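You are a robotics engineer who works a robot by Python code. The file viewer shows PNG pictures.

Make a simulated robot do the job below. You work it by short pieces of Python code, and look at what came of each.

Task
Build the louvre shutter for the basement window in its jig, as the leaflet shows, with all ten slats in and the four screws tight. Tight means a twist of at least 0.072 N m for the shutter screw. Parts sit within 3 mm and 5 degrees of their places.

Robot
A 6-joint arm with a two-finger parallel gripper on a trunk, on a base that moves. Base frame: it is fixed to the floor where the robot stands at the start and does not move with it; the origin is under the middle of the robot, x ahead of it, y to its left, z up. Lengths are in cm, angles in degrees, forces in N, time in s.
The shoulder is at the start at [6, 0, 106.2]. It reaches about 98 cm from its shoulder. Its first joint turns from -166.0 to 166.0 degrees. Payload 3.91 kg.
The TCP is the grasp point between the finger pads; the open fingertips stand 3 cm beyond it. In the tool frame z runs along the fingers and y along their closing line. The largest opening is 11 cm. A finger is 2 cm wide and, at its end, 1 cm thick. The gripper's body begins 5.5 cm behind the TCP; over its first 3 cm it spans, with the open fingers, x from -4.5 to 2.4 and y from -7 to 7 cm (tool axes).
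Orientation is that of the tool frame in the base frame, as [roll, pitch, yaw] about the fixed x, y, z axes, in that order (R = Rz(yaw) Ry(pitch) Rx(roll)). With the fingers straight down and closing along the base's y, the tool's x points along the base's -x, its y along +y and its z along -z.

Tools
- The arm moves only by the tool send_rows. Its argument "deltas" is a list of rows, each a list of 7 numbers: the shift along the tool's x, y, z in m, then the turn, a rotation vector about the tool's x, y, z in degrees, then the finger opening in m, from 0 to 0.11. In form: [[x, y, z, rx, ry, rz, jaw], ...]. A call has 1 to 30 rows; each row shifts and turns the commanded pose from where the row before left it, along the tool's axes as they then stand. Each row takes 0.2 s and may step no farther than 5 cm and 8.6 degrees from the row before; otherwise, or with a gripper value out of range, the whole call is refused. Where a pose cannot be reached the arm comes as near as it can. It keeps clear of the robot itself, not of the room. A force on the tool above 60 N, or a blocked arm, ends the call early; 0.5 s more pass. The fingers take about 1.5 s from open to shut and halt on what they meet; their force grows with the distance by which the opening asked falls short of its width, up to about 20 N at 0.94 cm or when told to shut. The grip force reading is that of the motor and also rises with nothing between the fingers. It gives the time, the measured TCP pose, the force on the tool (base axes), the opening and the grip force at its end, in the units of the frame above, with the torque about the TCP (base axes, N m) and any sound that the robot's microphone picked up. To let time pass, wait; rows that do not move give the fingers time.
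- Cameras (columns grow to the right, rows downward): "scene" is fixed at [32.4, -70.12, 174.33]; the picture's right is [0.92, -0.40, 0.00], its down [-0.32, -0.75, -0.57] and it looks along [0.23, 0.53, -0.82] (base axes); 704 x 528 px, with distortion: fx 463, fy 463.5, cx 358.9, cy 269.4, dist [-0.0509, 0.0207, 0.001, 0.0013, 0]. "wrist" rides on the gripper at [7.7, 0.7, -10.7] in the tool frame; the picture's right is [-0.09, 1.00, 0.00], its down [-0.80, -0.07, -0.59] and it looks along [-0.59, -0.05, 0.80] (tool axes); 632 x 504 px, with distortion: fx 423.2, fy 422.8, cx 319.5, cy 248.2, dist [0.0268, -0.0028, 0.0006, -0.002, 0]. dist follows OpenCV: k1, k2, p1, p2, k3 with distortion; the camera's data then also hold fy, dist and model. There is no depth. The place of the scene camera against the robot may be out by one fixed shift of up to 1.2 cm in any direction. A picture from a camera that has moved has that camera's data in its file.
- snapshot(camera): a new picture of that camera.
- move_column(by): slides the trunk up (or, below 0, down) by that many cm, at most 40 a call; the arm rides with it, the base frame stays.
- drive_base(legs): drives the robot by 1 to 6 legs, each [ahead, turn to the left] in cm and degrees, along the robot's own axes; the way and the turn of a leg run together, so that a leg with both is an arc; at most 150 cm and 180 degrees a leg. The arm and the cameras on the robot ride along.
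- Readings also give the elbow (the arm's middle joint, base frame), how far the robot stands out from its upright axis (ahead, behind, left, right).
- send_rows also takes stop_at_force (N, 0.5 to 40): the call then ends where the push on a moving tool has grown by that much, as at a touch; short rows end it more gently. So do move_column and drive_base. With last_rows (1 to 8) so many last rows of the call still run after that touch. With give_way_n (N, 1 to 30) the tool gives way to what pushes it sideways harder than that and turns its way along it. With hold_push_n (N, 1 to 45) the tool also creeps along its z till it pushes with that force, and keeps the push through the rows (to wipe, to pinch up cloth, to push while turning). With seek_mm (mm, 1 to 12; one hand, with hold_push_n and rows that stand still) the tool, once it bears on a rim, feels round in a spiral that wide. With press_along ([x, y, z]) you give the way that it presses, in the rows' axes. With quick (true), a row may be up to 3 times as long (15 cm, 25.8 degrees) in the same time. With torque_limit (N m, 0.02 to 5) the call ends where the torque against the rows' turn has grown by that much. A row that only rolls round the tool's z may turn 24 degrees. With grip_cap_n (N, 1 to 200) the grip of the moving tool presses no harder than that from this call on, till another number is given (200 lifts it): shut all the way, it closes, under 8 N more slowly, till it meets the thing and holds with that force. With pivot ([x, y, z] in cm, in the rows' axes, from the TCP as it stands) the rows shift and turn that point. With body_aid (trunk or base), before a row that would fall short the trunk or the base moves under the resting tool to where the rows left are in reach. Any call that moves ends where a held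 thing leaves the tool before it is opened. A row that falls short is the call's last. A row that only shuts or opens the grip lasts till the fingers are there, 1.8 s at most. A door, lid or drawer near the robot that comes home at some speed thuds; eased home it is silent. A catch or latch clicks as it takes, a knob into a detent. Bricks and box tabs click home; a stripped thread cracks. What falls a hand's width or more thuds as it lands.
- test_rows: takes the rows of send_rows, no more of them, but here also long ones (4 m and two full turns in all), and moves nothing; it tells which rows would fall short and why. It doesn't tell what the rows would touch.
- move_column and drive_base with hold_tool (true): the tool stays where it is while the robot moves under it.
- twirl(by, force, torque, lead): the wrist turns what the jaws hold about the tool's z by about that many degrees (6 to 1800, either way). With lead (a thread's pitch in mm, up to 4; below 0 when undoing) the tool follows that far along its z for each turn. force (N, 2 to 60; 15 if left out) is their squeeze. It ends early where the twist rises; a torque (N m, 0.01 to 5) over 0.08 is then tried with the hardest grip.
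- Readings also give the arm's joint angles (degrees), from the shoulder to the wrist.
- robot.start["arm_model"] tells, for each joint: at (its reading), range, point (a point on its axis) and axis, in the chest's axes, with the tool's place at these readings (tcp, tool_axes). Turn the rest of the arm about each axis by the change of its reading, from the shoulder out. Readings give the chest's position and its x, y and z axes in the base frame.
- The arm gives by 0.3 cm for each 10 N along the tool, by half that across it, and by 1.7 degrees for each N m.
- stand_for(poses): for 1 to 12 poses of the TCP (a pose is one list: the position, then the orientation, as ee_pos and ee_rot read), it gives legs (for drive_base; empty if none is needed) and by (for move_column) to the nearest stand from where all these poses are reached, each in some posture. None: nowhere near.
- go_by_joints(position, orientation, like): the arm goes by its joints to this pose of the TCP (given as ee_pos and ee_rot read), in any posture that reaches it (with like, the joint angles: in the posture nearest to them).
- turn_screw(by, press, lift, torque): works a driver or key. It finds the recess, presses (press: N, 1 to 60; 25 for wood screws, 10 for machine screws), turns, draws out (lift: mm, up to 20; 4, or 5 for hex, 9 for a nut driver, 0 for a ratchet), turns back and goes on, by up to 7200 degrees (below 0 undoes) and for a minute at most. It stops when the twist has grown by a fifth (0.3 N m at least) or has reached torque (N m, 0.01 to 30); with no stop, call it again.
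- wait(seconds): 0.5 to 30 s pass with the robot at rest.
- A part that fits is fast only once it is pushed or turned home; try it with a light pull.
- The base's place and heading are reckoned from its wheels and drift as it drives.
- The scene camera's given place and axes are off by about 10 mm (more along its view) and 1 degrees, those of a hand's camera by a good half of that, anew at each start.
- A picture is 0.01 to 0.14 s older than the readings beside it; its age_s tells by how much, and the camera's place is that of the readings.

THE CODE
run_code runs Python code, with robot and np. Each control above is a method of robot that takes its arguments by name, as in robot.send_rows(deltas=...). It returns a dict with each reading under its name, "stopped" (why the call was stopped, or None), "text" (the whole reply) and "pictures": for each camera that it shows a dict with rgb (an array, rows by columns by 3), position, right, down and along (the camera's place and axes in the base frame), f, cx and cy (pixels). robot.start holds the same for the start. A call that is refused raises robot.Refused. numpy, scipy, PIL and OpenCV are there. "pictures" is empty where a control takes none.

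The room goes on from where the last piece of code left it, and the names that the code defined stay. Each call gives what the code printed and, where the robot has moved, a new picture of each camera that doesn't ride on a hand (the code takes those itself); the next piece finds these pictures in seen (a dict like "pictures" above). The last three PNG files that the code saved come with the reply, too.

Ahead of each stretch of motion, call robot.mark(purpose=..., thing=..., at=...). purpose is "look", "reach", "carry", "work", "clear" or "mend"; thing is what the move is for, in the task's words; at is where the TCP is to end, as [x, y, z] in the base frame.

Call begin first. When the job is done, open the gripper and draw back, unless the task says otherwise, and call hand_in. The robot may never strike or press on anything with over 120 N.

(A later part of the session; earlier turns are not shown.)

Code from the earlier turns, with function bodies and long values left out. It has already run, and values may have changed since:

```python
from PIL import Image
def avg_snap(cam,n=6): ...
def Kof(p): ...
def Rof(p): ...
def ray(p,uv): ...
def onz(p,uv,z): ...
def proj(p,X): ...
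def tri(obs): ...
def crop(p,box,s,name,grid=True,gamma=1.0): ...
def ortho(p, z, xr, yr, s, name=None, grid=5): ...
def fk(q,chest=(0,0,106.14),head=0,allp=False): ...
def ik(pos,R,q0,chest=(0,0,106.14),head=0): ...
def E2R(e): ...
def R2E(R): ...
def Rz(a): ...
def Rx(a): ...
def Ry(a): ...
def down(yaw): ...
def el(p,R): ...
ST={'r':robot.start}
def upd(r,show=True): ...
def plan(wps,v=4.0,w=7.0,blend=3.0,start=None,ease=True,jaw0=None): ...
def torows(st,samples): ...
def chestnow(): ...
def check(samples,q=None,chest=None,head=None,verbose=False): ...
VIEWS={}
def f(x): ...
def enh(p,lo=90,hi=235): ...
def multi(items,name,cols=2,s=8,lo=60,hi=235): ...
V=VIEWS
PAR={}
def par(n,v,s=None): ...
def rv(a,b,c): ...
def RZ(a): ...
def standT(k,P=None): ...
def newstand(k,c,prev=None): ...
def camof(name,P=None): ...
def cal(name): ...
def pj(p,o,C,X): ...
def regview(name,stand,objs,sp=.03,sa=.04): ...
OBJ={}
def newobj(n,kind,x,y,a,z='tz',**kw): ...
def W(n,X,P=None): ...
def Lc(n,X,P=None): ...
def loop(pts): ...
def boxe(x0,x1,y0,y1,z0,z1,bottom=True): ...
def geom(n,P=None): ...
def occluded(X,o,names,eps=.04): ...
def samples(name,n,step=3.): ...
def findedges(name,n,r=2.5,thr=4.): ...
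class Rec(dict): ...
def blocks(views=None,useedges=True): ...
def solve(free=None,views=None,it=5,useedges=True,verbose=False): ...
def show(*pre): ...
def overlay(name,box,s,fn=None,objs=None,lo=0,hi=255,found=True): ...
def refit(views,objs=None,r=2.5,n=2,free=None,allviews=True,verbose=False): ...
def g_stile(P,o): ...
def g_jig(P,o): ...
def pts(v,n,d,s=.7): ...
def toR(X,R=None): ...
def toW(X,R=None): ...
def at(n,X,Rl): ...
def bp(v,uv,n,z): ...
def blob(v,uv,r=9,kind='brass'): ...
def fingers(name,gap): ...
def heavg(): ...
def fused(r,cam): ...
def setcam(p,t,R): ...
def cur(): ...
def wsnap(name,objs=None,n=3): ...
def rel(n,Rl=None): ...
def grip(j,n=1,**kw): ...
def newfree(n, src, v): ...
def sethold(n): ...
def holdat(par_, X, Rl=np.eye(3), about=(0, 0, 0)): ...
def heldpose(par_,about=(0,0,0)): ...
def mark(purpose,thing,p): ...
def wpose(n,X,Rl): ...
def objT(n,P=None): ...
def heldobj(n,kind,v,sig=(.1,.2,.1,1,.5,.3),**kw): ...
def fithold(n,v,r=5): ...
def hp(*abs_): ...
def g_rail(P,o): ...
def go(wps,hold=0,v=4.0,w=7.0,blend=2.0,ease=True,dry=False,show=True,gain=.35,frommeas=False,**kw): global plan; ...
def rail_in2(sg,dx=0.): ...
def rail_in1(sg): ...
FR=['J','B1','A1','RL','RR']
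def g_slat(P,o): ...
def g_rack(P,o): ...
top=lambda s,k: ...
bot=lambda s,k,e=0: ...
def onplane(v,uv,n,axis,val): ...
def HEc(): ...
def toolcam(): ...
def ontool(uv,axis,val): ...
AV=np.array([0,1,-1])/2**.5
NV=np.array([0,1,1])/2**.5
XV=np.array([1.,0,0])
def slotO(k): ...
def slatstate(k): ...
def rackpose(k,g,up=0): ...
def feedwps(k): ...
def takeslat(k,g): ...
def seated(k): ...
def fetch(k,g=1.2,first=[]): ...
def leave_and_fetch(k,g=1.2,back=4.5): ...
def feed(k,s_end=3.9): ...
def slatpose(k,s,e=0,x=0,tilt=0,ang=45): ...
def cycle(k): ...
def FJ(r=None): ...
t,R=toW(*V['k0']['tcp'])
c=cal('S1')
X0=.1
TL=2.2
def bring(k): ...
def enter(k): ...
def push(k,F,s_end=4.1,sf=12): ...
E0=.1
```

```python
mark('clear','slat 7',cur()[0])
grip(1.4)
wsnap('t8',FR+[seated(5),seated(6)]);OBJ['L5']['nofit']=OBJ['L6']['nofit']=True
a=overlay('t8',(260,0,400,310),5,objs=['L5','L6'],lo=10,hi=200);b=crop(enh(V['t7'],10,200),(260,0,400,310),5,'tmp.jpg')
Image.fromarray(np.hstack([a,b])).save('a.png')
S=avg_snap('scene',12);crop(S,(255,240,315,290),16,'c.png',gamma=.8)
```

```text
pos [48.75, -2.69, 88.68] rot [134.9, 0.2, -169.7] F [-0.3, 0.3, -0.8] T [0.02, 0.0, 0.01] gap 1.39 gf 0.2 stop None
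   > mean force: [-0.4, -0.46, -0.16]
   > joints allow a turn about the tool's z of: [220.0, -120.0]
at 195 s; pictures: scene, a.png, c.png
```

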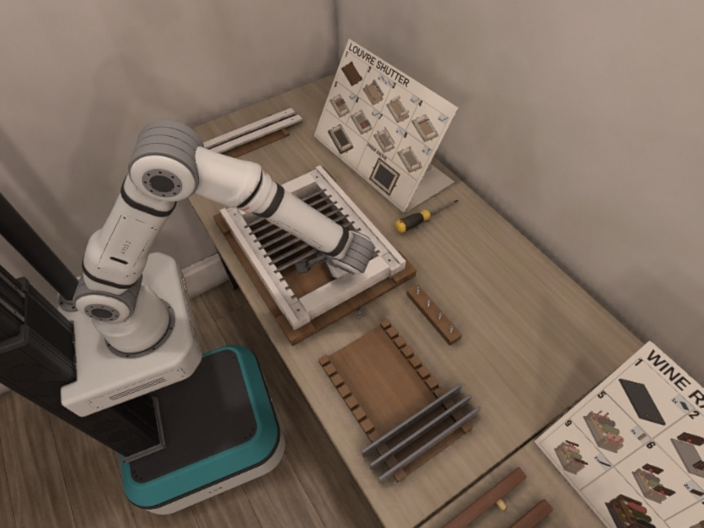

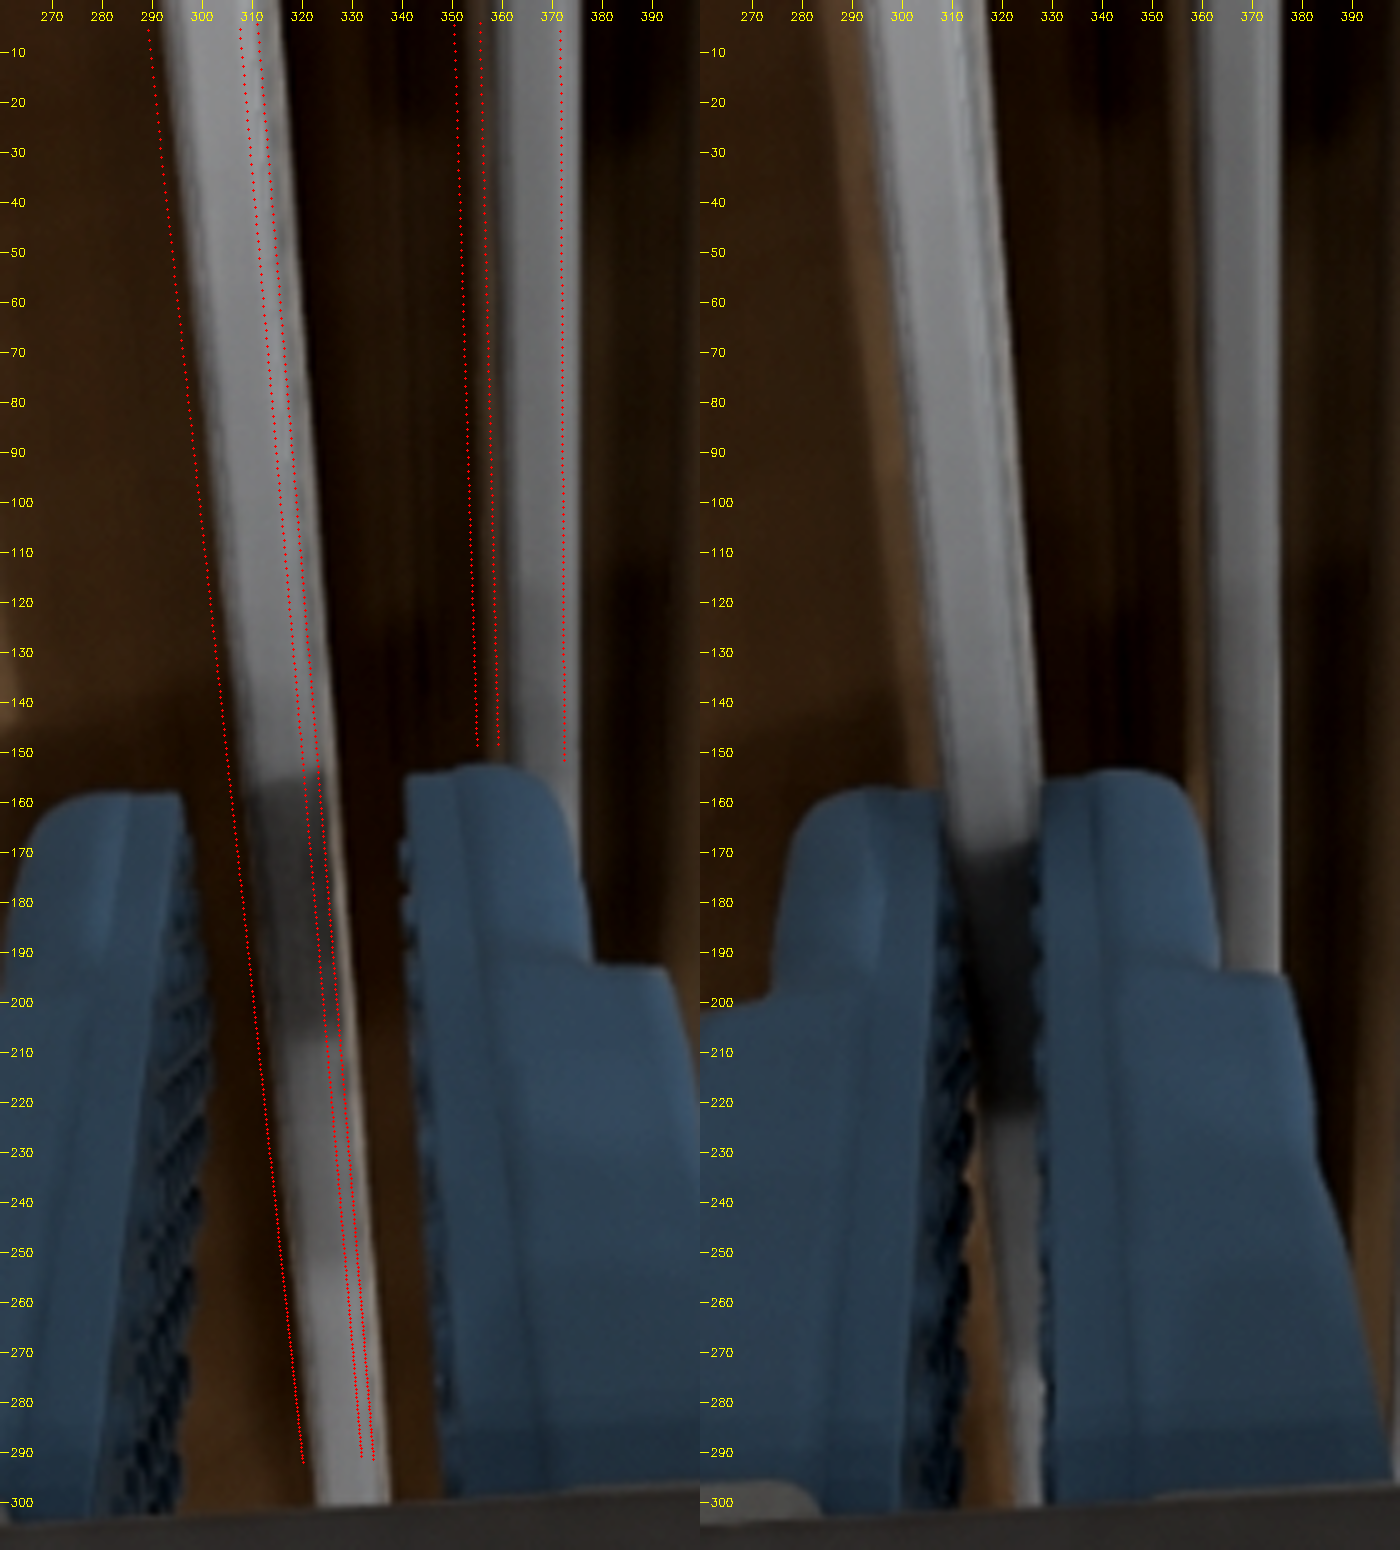

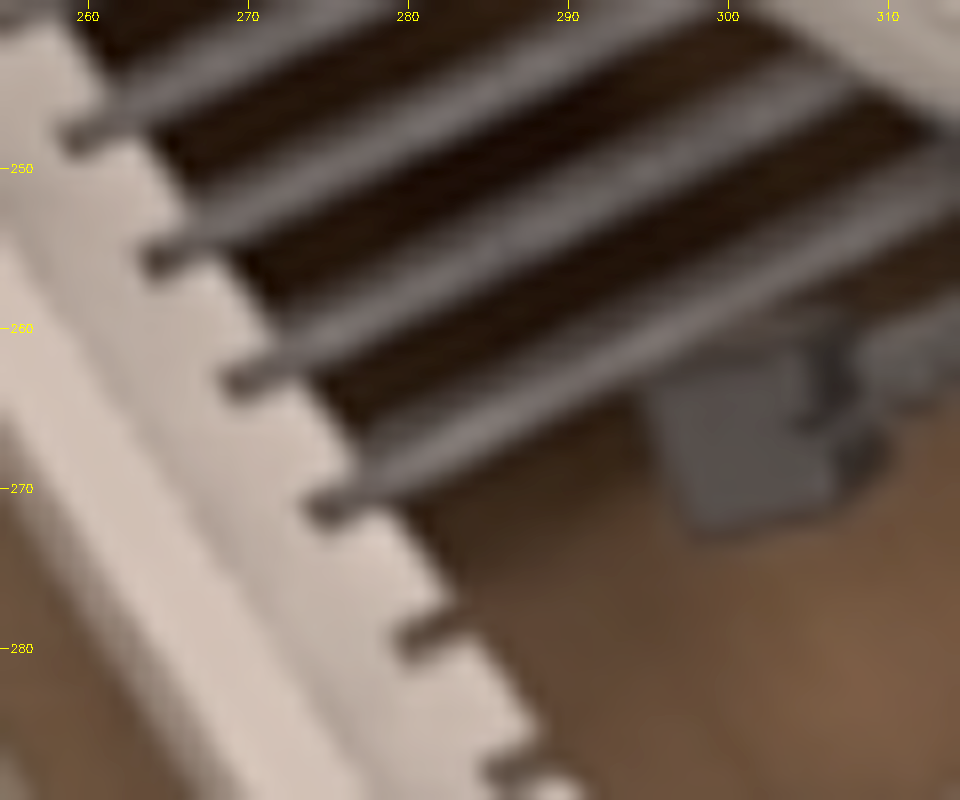

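```python
def back_and_fetch(k,g):
    p0,R0=ST['cmd'];return fetch(k,g,[(p0-R0[:,2]*4,R0,1.4,3)])
E0=.08
done=False
if back_and_fetch(7,.85) and takeslat(7,.85):
    bring(7);ok,F=enter(7)
    if ok and push(7,F,2.7,8)>2.4:
        if leave_and_fetch(8,.85,4) and takeslat(8,.85):
            bring(8);ok,F=enter(8)
            if ok and push(8,F,2.7,8)>2.4:
                mark('clear','slat 9',cur()[0]);grip(1.3);done=True
print(done)
wsnap('t9',FR);crop(V['t9'],(0,0,632,330),2,'a.png')
S=avg_snap('scene',12);crop(S,(235,180,405,320),8,'c.png',gamma=.8)
```

```text
t 198.3 pos [ 51.275 -45.809  88.048] err [-0.081  0.035  0.119] [ 0.358  0.041 -0.186] F [0.1, -0.4, 0.0] T [-0.04, -0.03, -0.03] gap 1.39 0.0 
  rack dy -0.01 da 0.01 [-0.075  0.049  6.039]
  grip [-0.021  0.04   5.585] [ 0.215 -0.244 -0.187] gap 0.53 20.2 [0.2, 0.0, 0.6]
t 202.3 pos [49.788 -8.583 91.851] err [ 0.029  0.078 -0.13 ] [0.001 0.006 0.209] F [0.5, 0.9, -0.4] T [0.02, 0.02, 0.01] gap 0.52 20.2 
  far: s -1.23 e 0.19 x -0.13 | near: s -2.20 e 0.13 x -0.11 | ang [44.99  2.17  1.06]
t 205.2 pos [49.416 -6.44  89.49 ] err [-0.015 -0.028 -0.022] [-0.165  0.047  0.018] F [-1.4, 1.4, 0.1] T [0.0, 0.03, 0.03] gap 0.53 20.0  mean force: [-0.99, -0.06, 0.5]
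  far: s 1.51 e 0.00 x 0.11 | near: s 1.48 e 0.02 x 0.11 | ang [44.85  0.08 -0.01]
  F x -1.0 a -0.3 n 0.4 | T x 0.01 a -0.00 n 0.04
t 206.3 pos [49.225 -5.601 88.781] err [-0.028 -0.029  0.109] [-0.11   0.04  -0.108] F [-2.1, -0.8, 0.2] T [0.01, 0.0, 0.04] gap 0.53 19.5 
  far: s 2.60 e 0.10 x 0.09 | near: s 2.61 e 0.15 x 0.09 | ang [44.9   0.01 -0.13]
  F x -2.2 a -0.4 n -0.2 | T x 0.01 a -0.03 n 0.03
t 210.6 pos [ 51.889 -48.588  88.082] err [0.032 0.01  0.153] [ 0.11  -0.015 -0.064] F [0.2, 0.5, -1.4] T [0.02, 0.0, 0.0] gap 1.39 0.0 
  rack dy 0.05 da 0.08 [0.036 0.004 6.073]
  grip [-0.033  0.03   5.588] [ 0.091 -0.065 -0.059] gap 0.5 19.9 [-0.5, 0.0, 0.8]
t 214.5 pos [ 50.184 -11.281  91.758] err [-0.062  0.139 -0.225] [-0.218 -0.308 -0.234] F [0.0, 0.4, -0.9] T [0.0, 0.03, 0.03] gap 0.5 19.3 
  far: s -1.21 e 0.12 x -0.16 | near: s -1.97 e 0.12 x -0.15 | ang [44.73  1.74  0.74]
t 217.5 pos [49.862 -9.212 89.554] err [-0.056 -0.042  0.04 ] [-0.115  0.052 -0.007] F [-0.4, 0.0, 0.4] T [0.03, -0.01, 0.02] gap 0.5 19.7  mean force: [0.17, 0.66, 0.39]
  far: s 1.46 e 0.04 x 0.07 | near: s 1.44 e 0.07 x 0.07 | ang [44.9   0.06 -0.04]
  F x 0.3 a 0.2 n 0.7 | T x 0.03 a -0.02 n 0.00
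t 218.8 pos [49.745 -8.419 88.738] err [-0.025 -0.099  0.059] [-0.076 -0.08  -0.119] F [-3.7, 0.1, 1.3] T [0.0, -0.06, -0.06] gap 0.5 20.2 
  far: s 2.57 e 0.04 x 0.12 | near: s 2.62 e 0.06 x 0.12 | ang [44.91 -0.11 -0.09]
  F x -3.6 a -0.4 n 1.5 | T x -0.01 a 0.00 n -0.08
pos [49.7, -8.42, 88.64] rot [135.1, 0.1, -169.9] F [0.5, 0.9, -0.1] T [0.01, 0.0, -0.03] gap 1.29 gf 0.1 stop None
   > mean force: [-0.09, -0.21, 0.51]
   > joints allow a turn about the tool's z of: [220.0, -110.0]
True
at 220 s; pictures: scene, a.png, c.png
```

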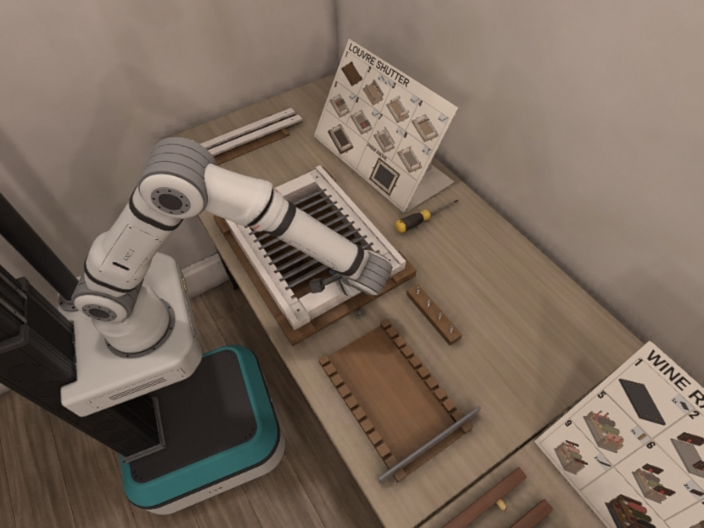

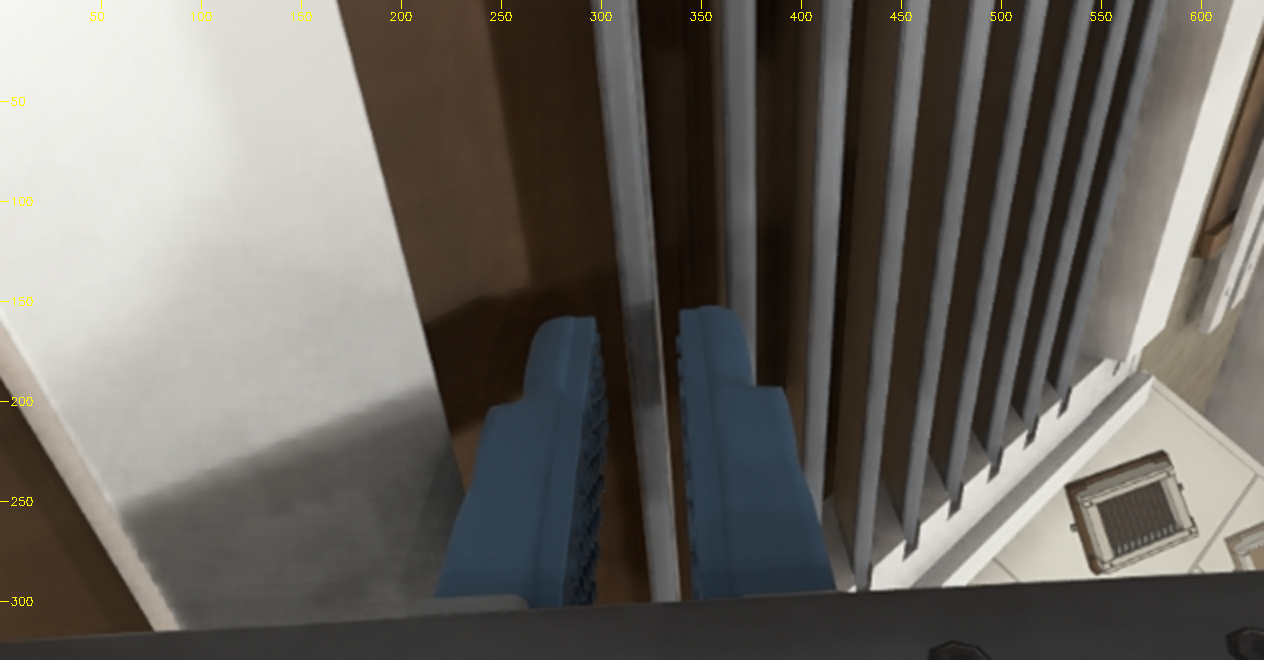

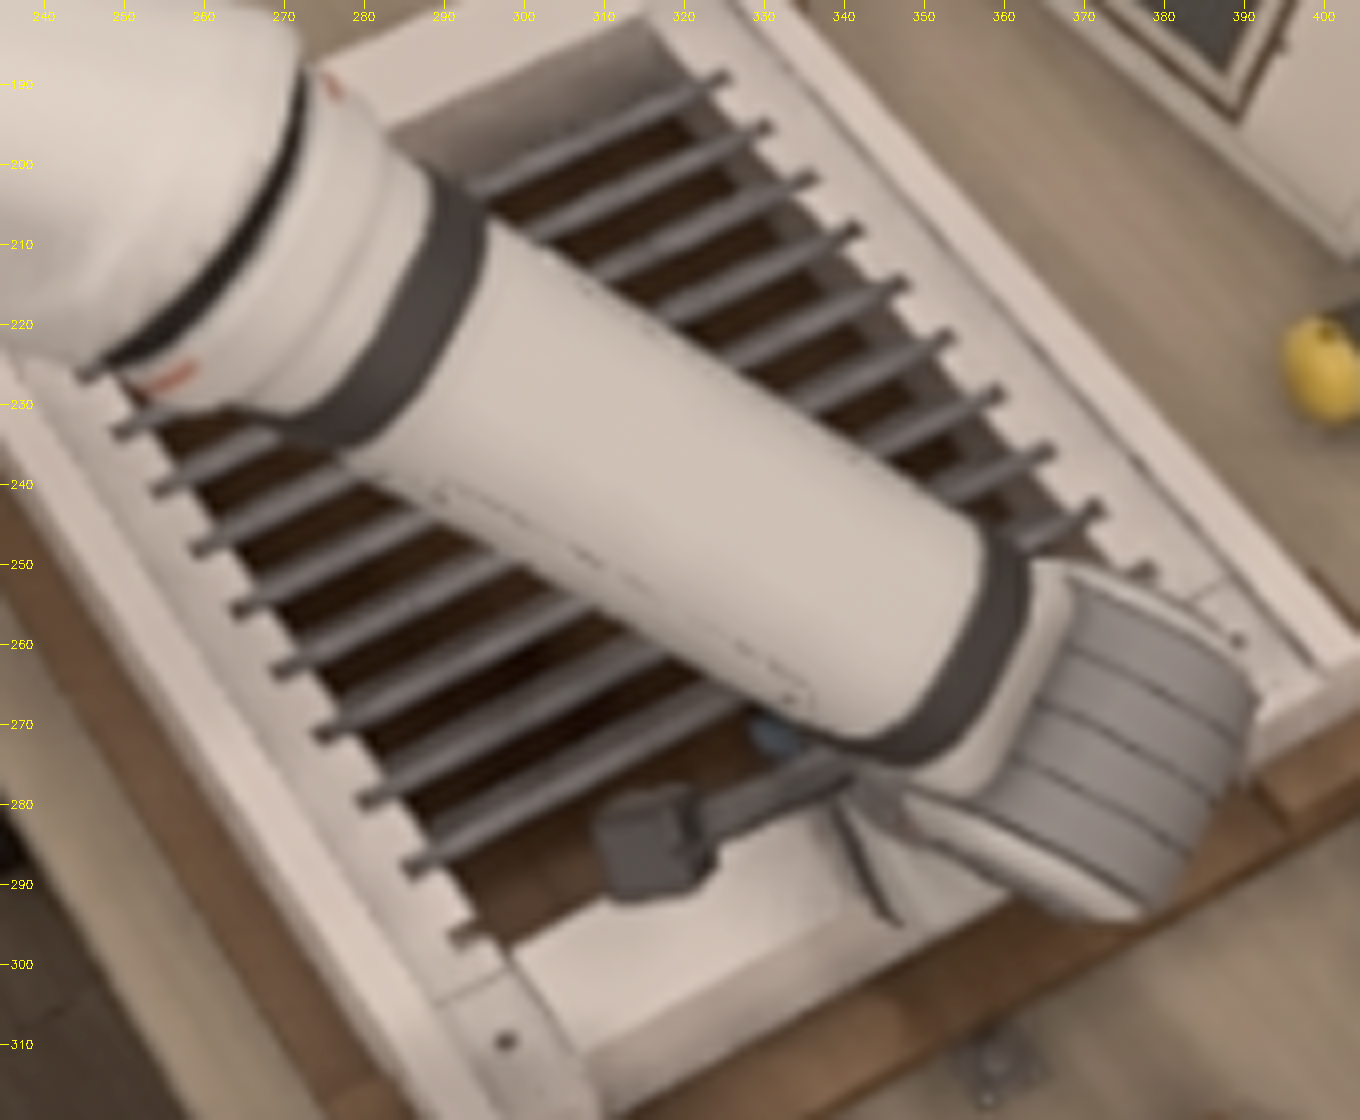

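```python
PH=31;ap=np.array([0,np.sin(np.radians(PH)),-np.cos(np.radians(PH))]);npv=np.array([0,np.cos(np.radians(PH)),np.sin(np.radians(PH))])
Pf=np.array([0,.465,0])-.25*npv+.55*ap+.07*NV
def lastpose(t,e,x,tilt):
    L=PAR['t_L'];return holdat('J',slotO(9)+Pf-t*ap+e*npv+(x+X0+L)*XV,Rx(PH)@Ry(tilt),about=(L,0,0))
def fingerclear():
    t,R=toW(*cur());c=Lc('J',t+R@np.array([0,-(ST['r']['finger_gap']/2+1.0),3]));print('  lower fingertip above rail top %.2f'%(c[2]-(PAR['j_H0']+PAR['s_F']-PAR['r_T0']+PAR['r_H'])))
p0,R0=ST['cmd']
if fetch(9,.72,[(p0-R0[:,2]*4,R0,1.3,3)]) and takeslat(9,.72):
    mark('carry','slat 10',lastpose(0,0,0,0)[0])
    p0,R0=ST['cmd']
    go([(p0+[0,0,6.5],R0,0,3),(*lastpose(4.5,-.12,-.26,TL),0,4.2),(*lastpose(1.8,-.14,-.26,TL),0,2)],w=7,hold=1,gain=.6);slatstate(9);fingerclear()
```

```text
t 223.6 pos [ 52.499 -51.57   87.919] err [ 0.147 -0.216 -0.141] [0.198 0.117 0.047] F [0.8, 0.5, -0.3] T [-0.01, -0.03, 0.01] gap 1.29 0.1 
  rack dy 0.06 da -0.59 [ 0.106 -0.238  5.91 ]
  grip [ 0.168 -0.214  5.444] [0.364 0.094 0.037] gap 0.56 19.7 [-1.7, 3.5, -0.2]
t 227.5 pos [ 50.627 -12.552  92.414] err [-0.021 -0.01  -0.134] [-0.043  0.128  0.174] F [-0.5, -0.8, 0.0] T [-0.02, -0.01, -0.01] gap 0.53 20.0 
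  far: s -0.84 e 0.23 x -0.20 | near: s -1.82 e 0.44 x -0.18 | ang [30.97  2.32  0.73]
  lower fingertip above rail top 1.88
at 228 s; pictures: scene
```

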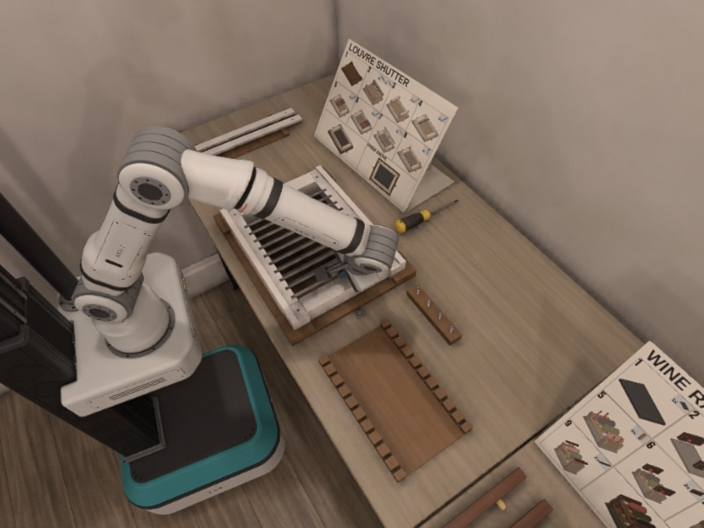

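```python
wsnap('t10',FR,6);heldobj('T10','slat','t10');OBJ['T10']['nofit']=True
a=overlay('t10',(270,0,350,170),8,objs=['T10'],lo=10,hi=200);b=crop(enh(V['t7'],10,200),(270,0,350,170),8,'tmp.jpg')
Image.fromarray(np.hstack([a,b])).save('a.png');overlay('t10',(0,0,632,330),2,'b.png',objs=FR)
```

```text
at 228 s; pictures: a.png, b.png
```

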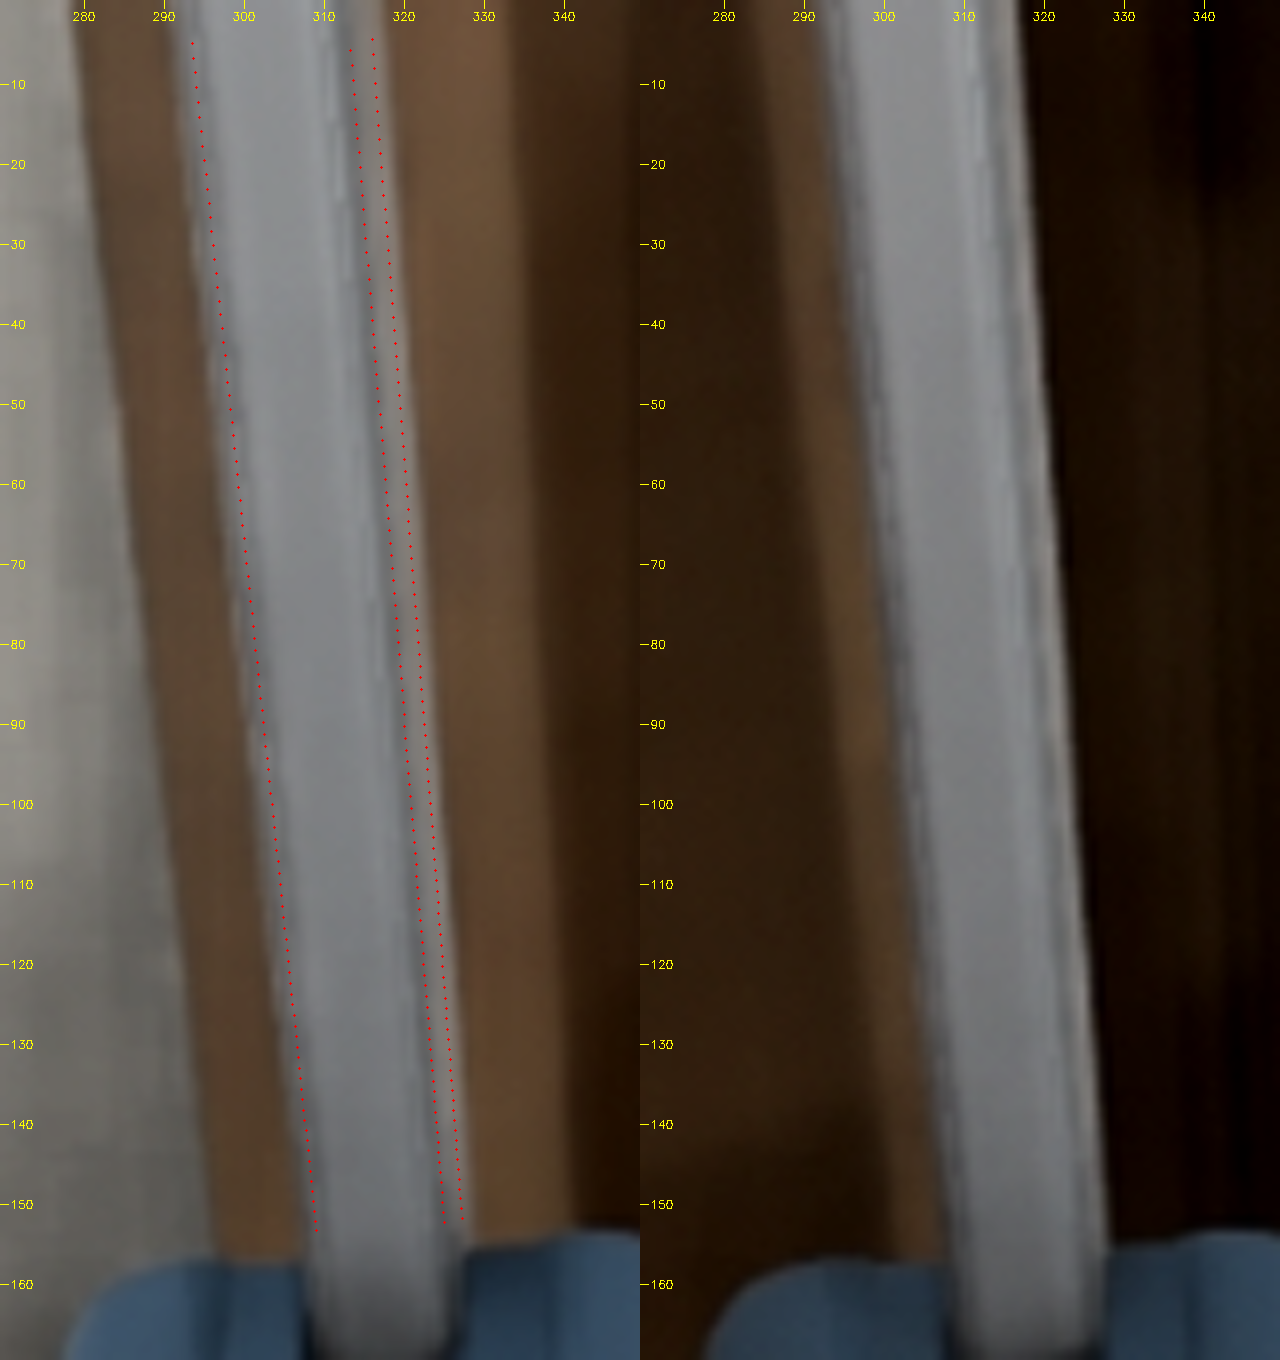

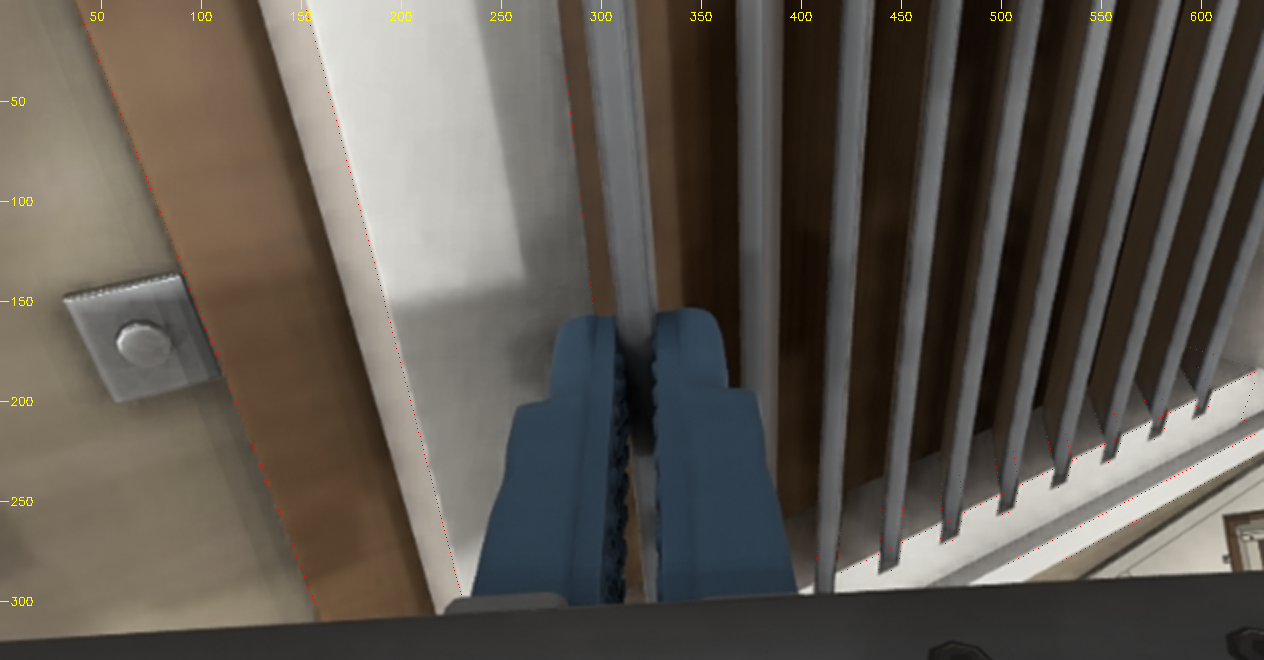

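```python
w=[(*lastpose(.3,-.18,-.24,TL),0,.45),(*lastpose(.2,-.17,.15,TL),0,.2),(*lastpose(.15,-.17,.18,TL/2),0,.25),(*lastpose(.1,-.15,.16,0),0,.25),(*lastpose(-.05,-.09,.0,0),0,.2)]
go(w,w=1.0,blend=1,hold=2,stop_at_force=9,gain=.15);slatstate(9);FJ();fingerclear()
```

```text
t 230.1 pos [ 50.402 -11.281  90.603] err [-0.07   0.048 -0.004] [ 0.121 -0.067 -0.142] F [0.1, 0.1, 2.9] T [0.06, 0.02, -0.02] gap 0.53 19.8  mean force: [-0.39, 0.82, 2.03]
  far: s 0.84 e -0.03 x 0.05 | near: s 0.91 e -0.02 x 0.05 | ang [31.11 -0.12 -0.11]
  F x -0.2 a -0.8 n 2.1 | T x 0.06 a 0.02 n -0.01
  lower fingertip above rail top 0.07
at 230 s; pictures: scene
```

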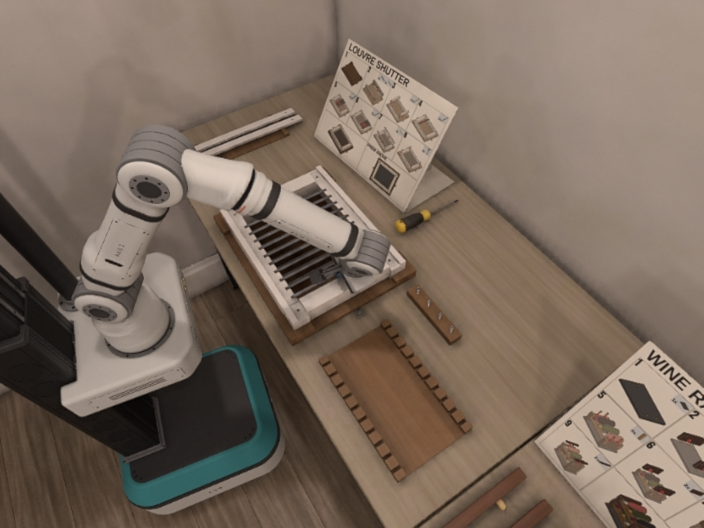

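```python
p0,R0=ST['cmd'];b=p0-R0[:,2]*3.5
mark('clear','slat 10',b)
grip(1.15)
wsnap('t11',FR);crop(V['t11'],(150,0,500,310),3,'a.png')
go([(b,R0,1.15,1.5)])
wsnap('t12',FR+[seated(8),seated(9)]);OBJ['L8']['nofit']=OBJ['L9']['nofit']=True;overlay('t12',(150,0,500,310),3,'b.png',objs=['L8','L9'])
S=avg_snap('scene',12);crop(S,(265,235,405,320),8,'c.png',gamma=.8)
```

```text
pos [50.36, -11.21, 90.79] rot [148.8, 0.0, -169.8] F [-1.7, 2.9, 4.7] T [0.11, 0.02, 0.0] gap 0.97 gf 0.1 stop None
   > mean force: [-0.43, 2.4, 4.05]
   > joints allow a turn about the tool's z of: [220.0, -120.0]
t 232.2 pos [ 50.758 -13.042  93.542] err [-0.029  0.054 -0.064] [ 0.081 -0.041 -0.106] F [-0.3, 0.6, -0.1] T [-0.03, 0.0, -0.01] gap 1.1 0.0
at 232 s; pictures: scene, a.png, b.png, c.png
```

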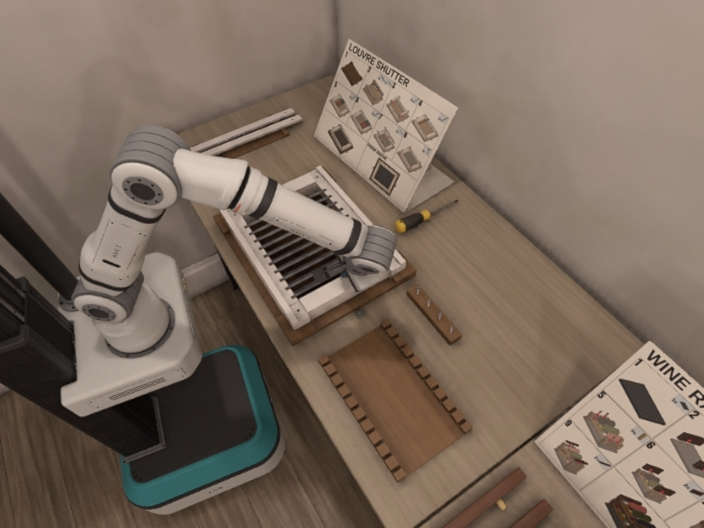

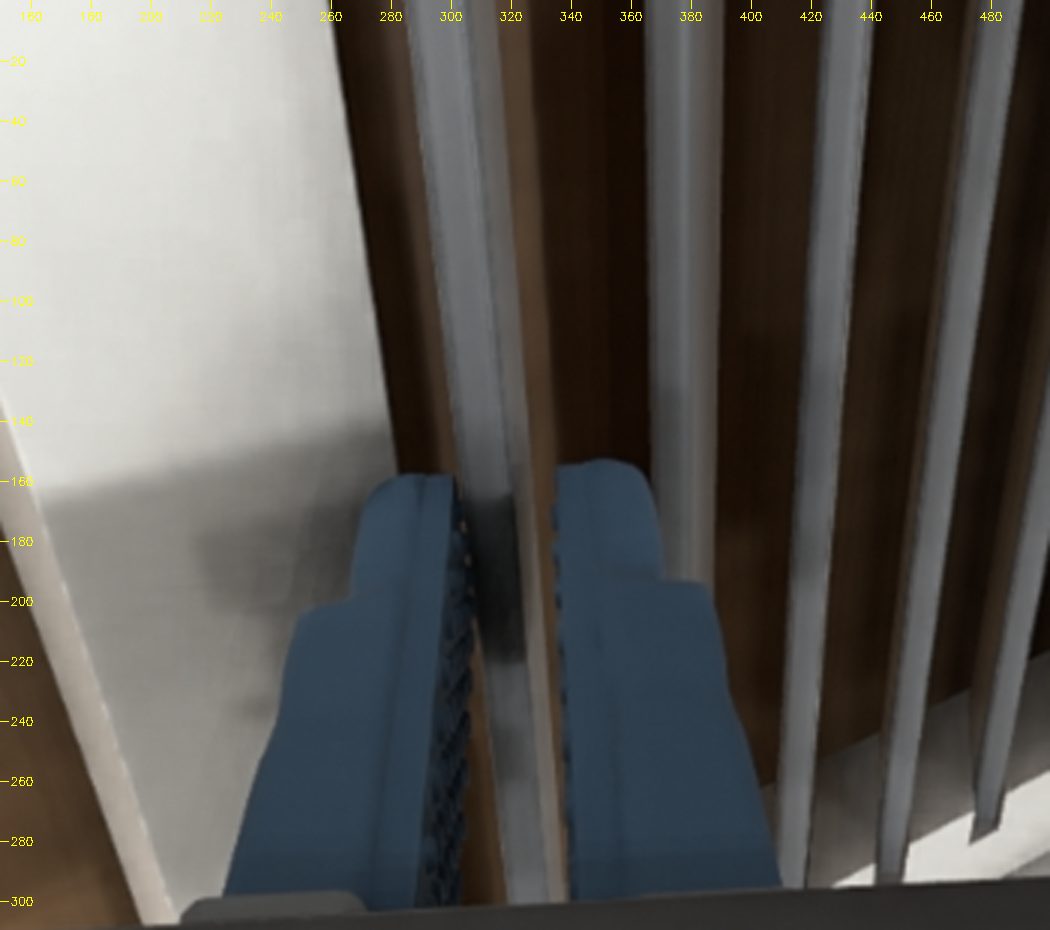

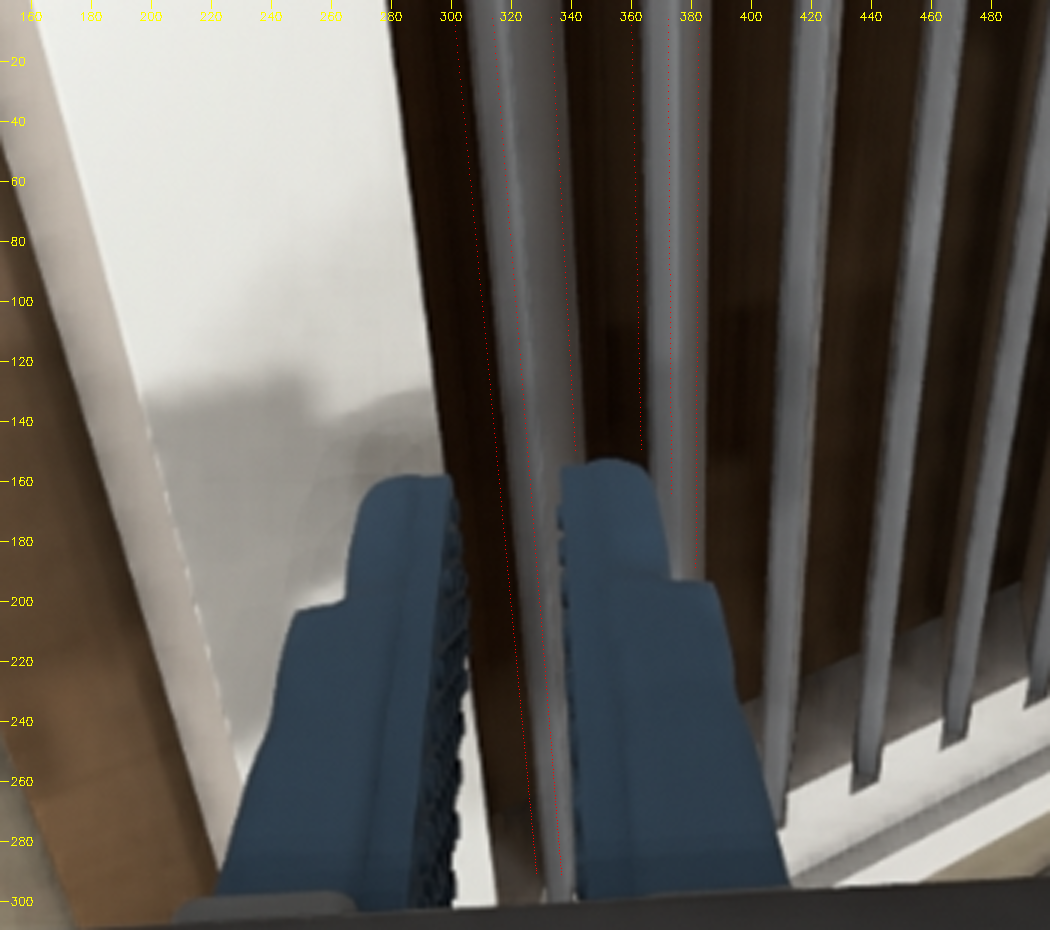

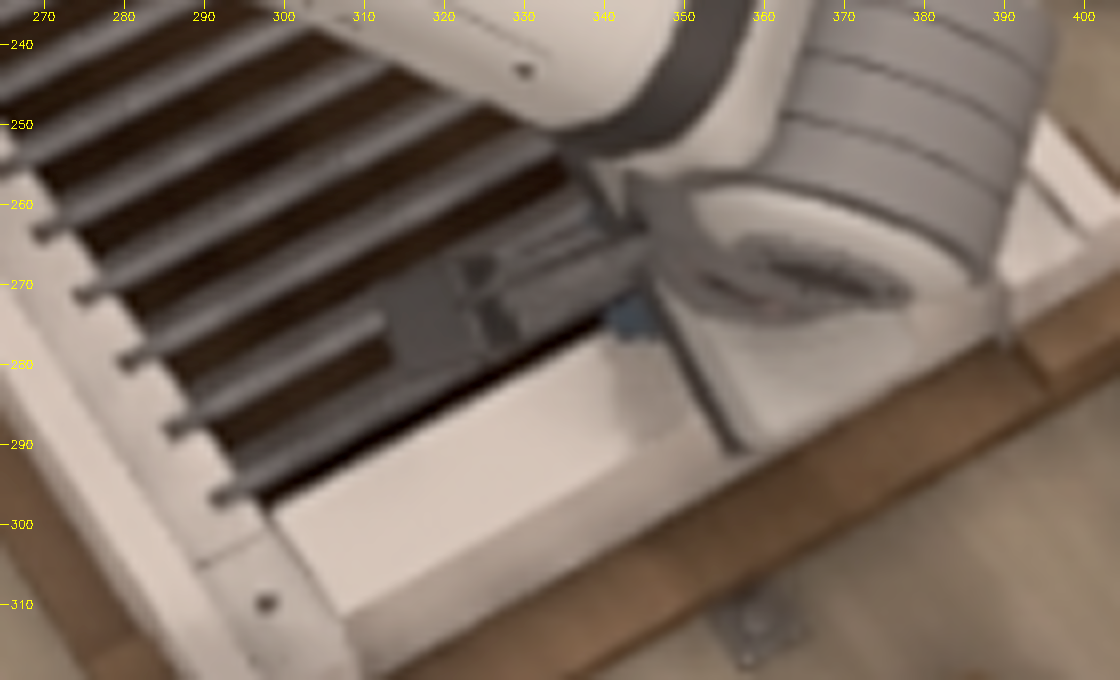

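```python
mark('reach','first cover strip',at('J',(2.5,45.5,6),down(0))[0])
p0,R0=ST['cmd']
go([(*at('J',(0,-8,17),Rx(15)@down(0)),1.8,4),(*at('J',(3,45.5,23),down(0)),3.3,4.6)],hold=1)
wsnap('c0',FR);overlay('c0',(0,0,632,330),2,'a.png')
S=avg_snap('scene',16);S['scene']=True;VIEWS['S5']=S;regview('S5',0,FR);crop(S,(215,160,415,330),7,'c.png',gamma=.8)
```

```text
t 236.3 pos [ 42.161  49.504 104.829] err [-0.072 -0.047 -0.179] [-0.212 -0.046 -0.043] F [0.1, -0.4, 0.4] T [0.01, -0.02, 0.01] gap 3.34 0.2
at 236 s; pictures: scene, a.png, c.png
```

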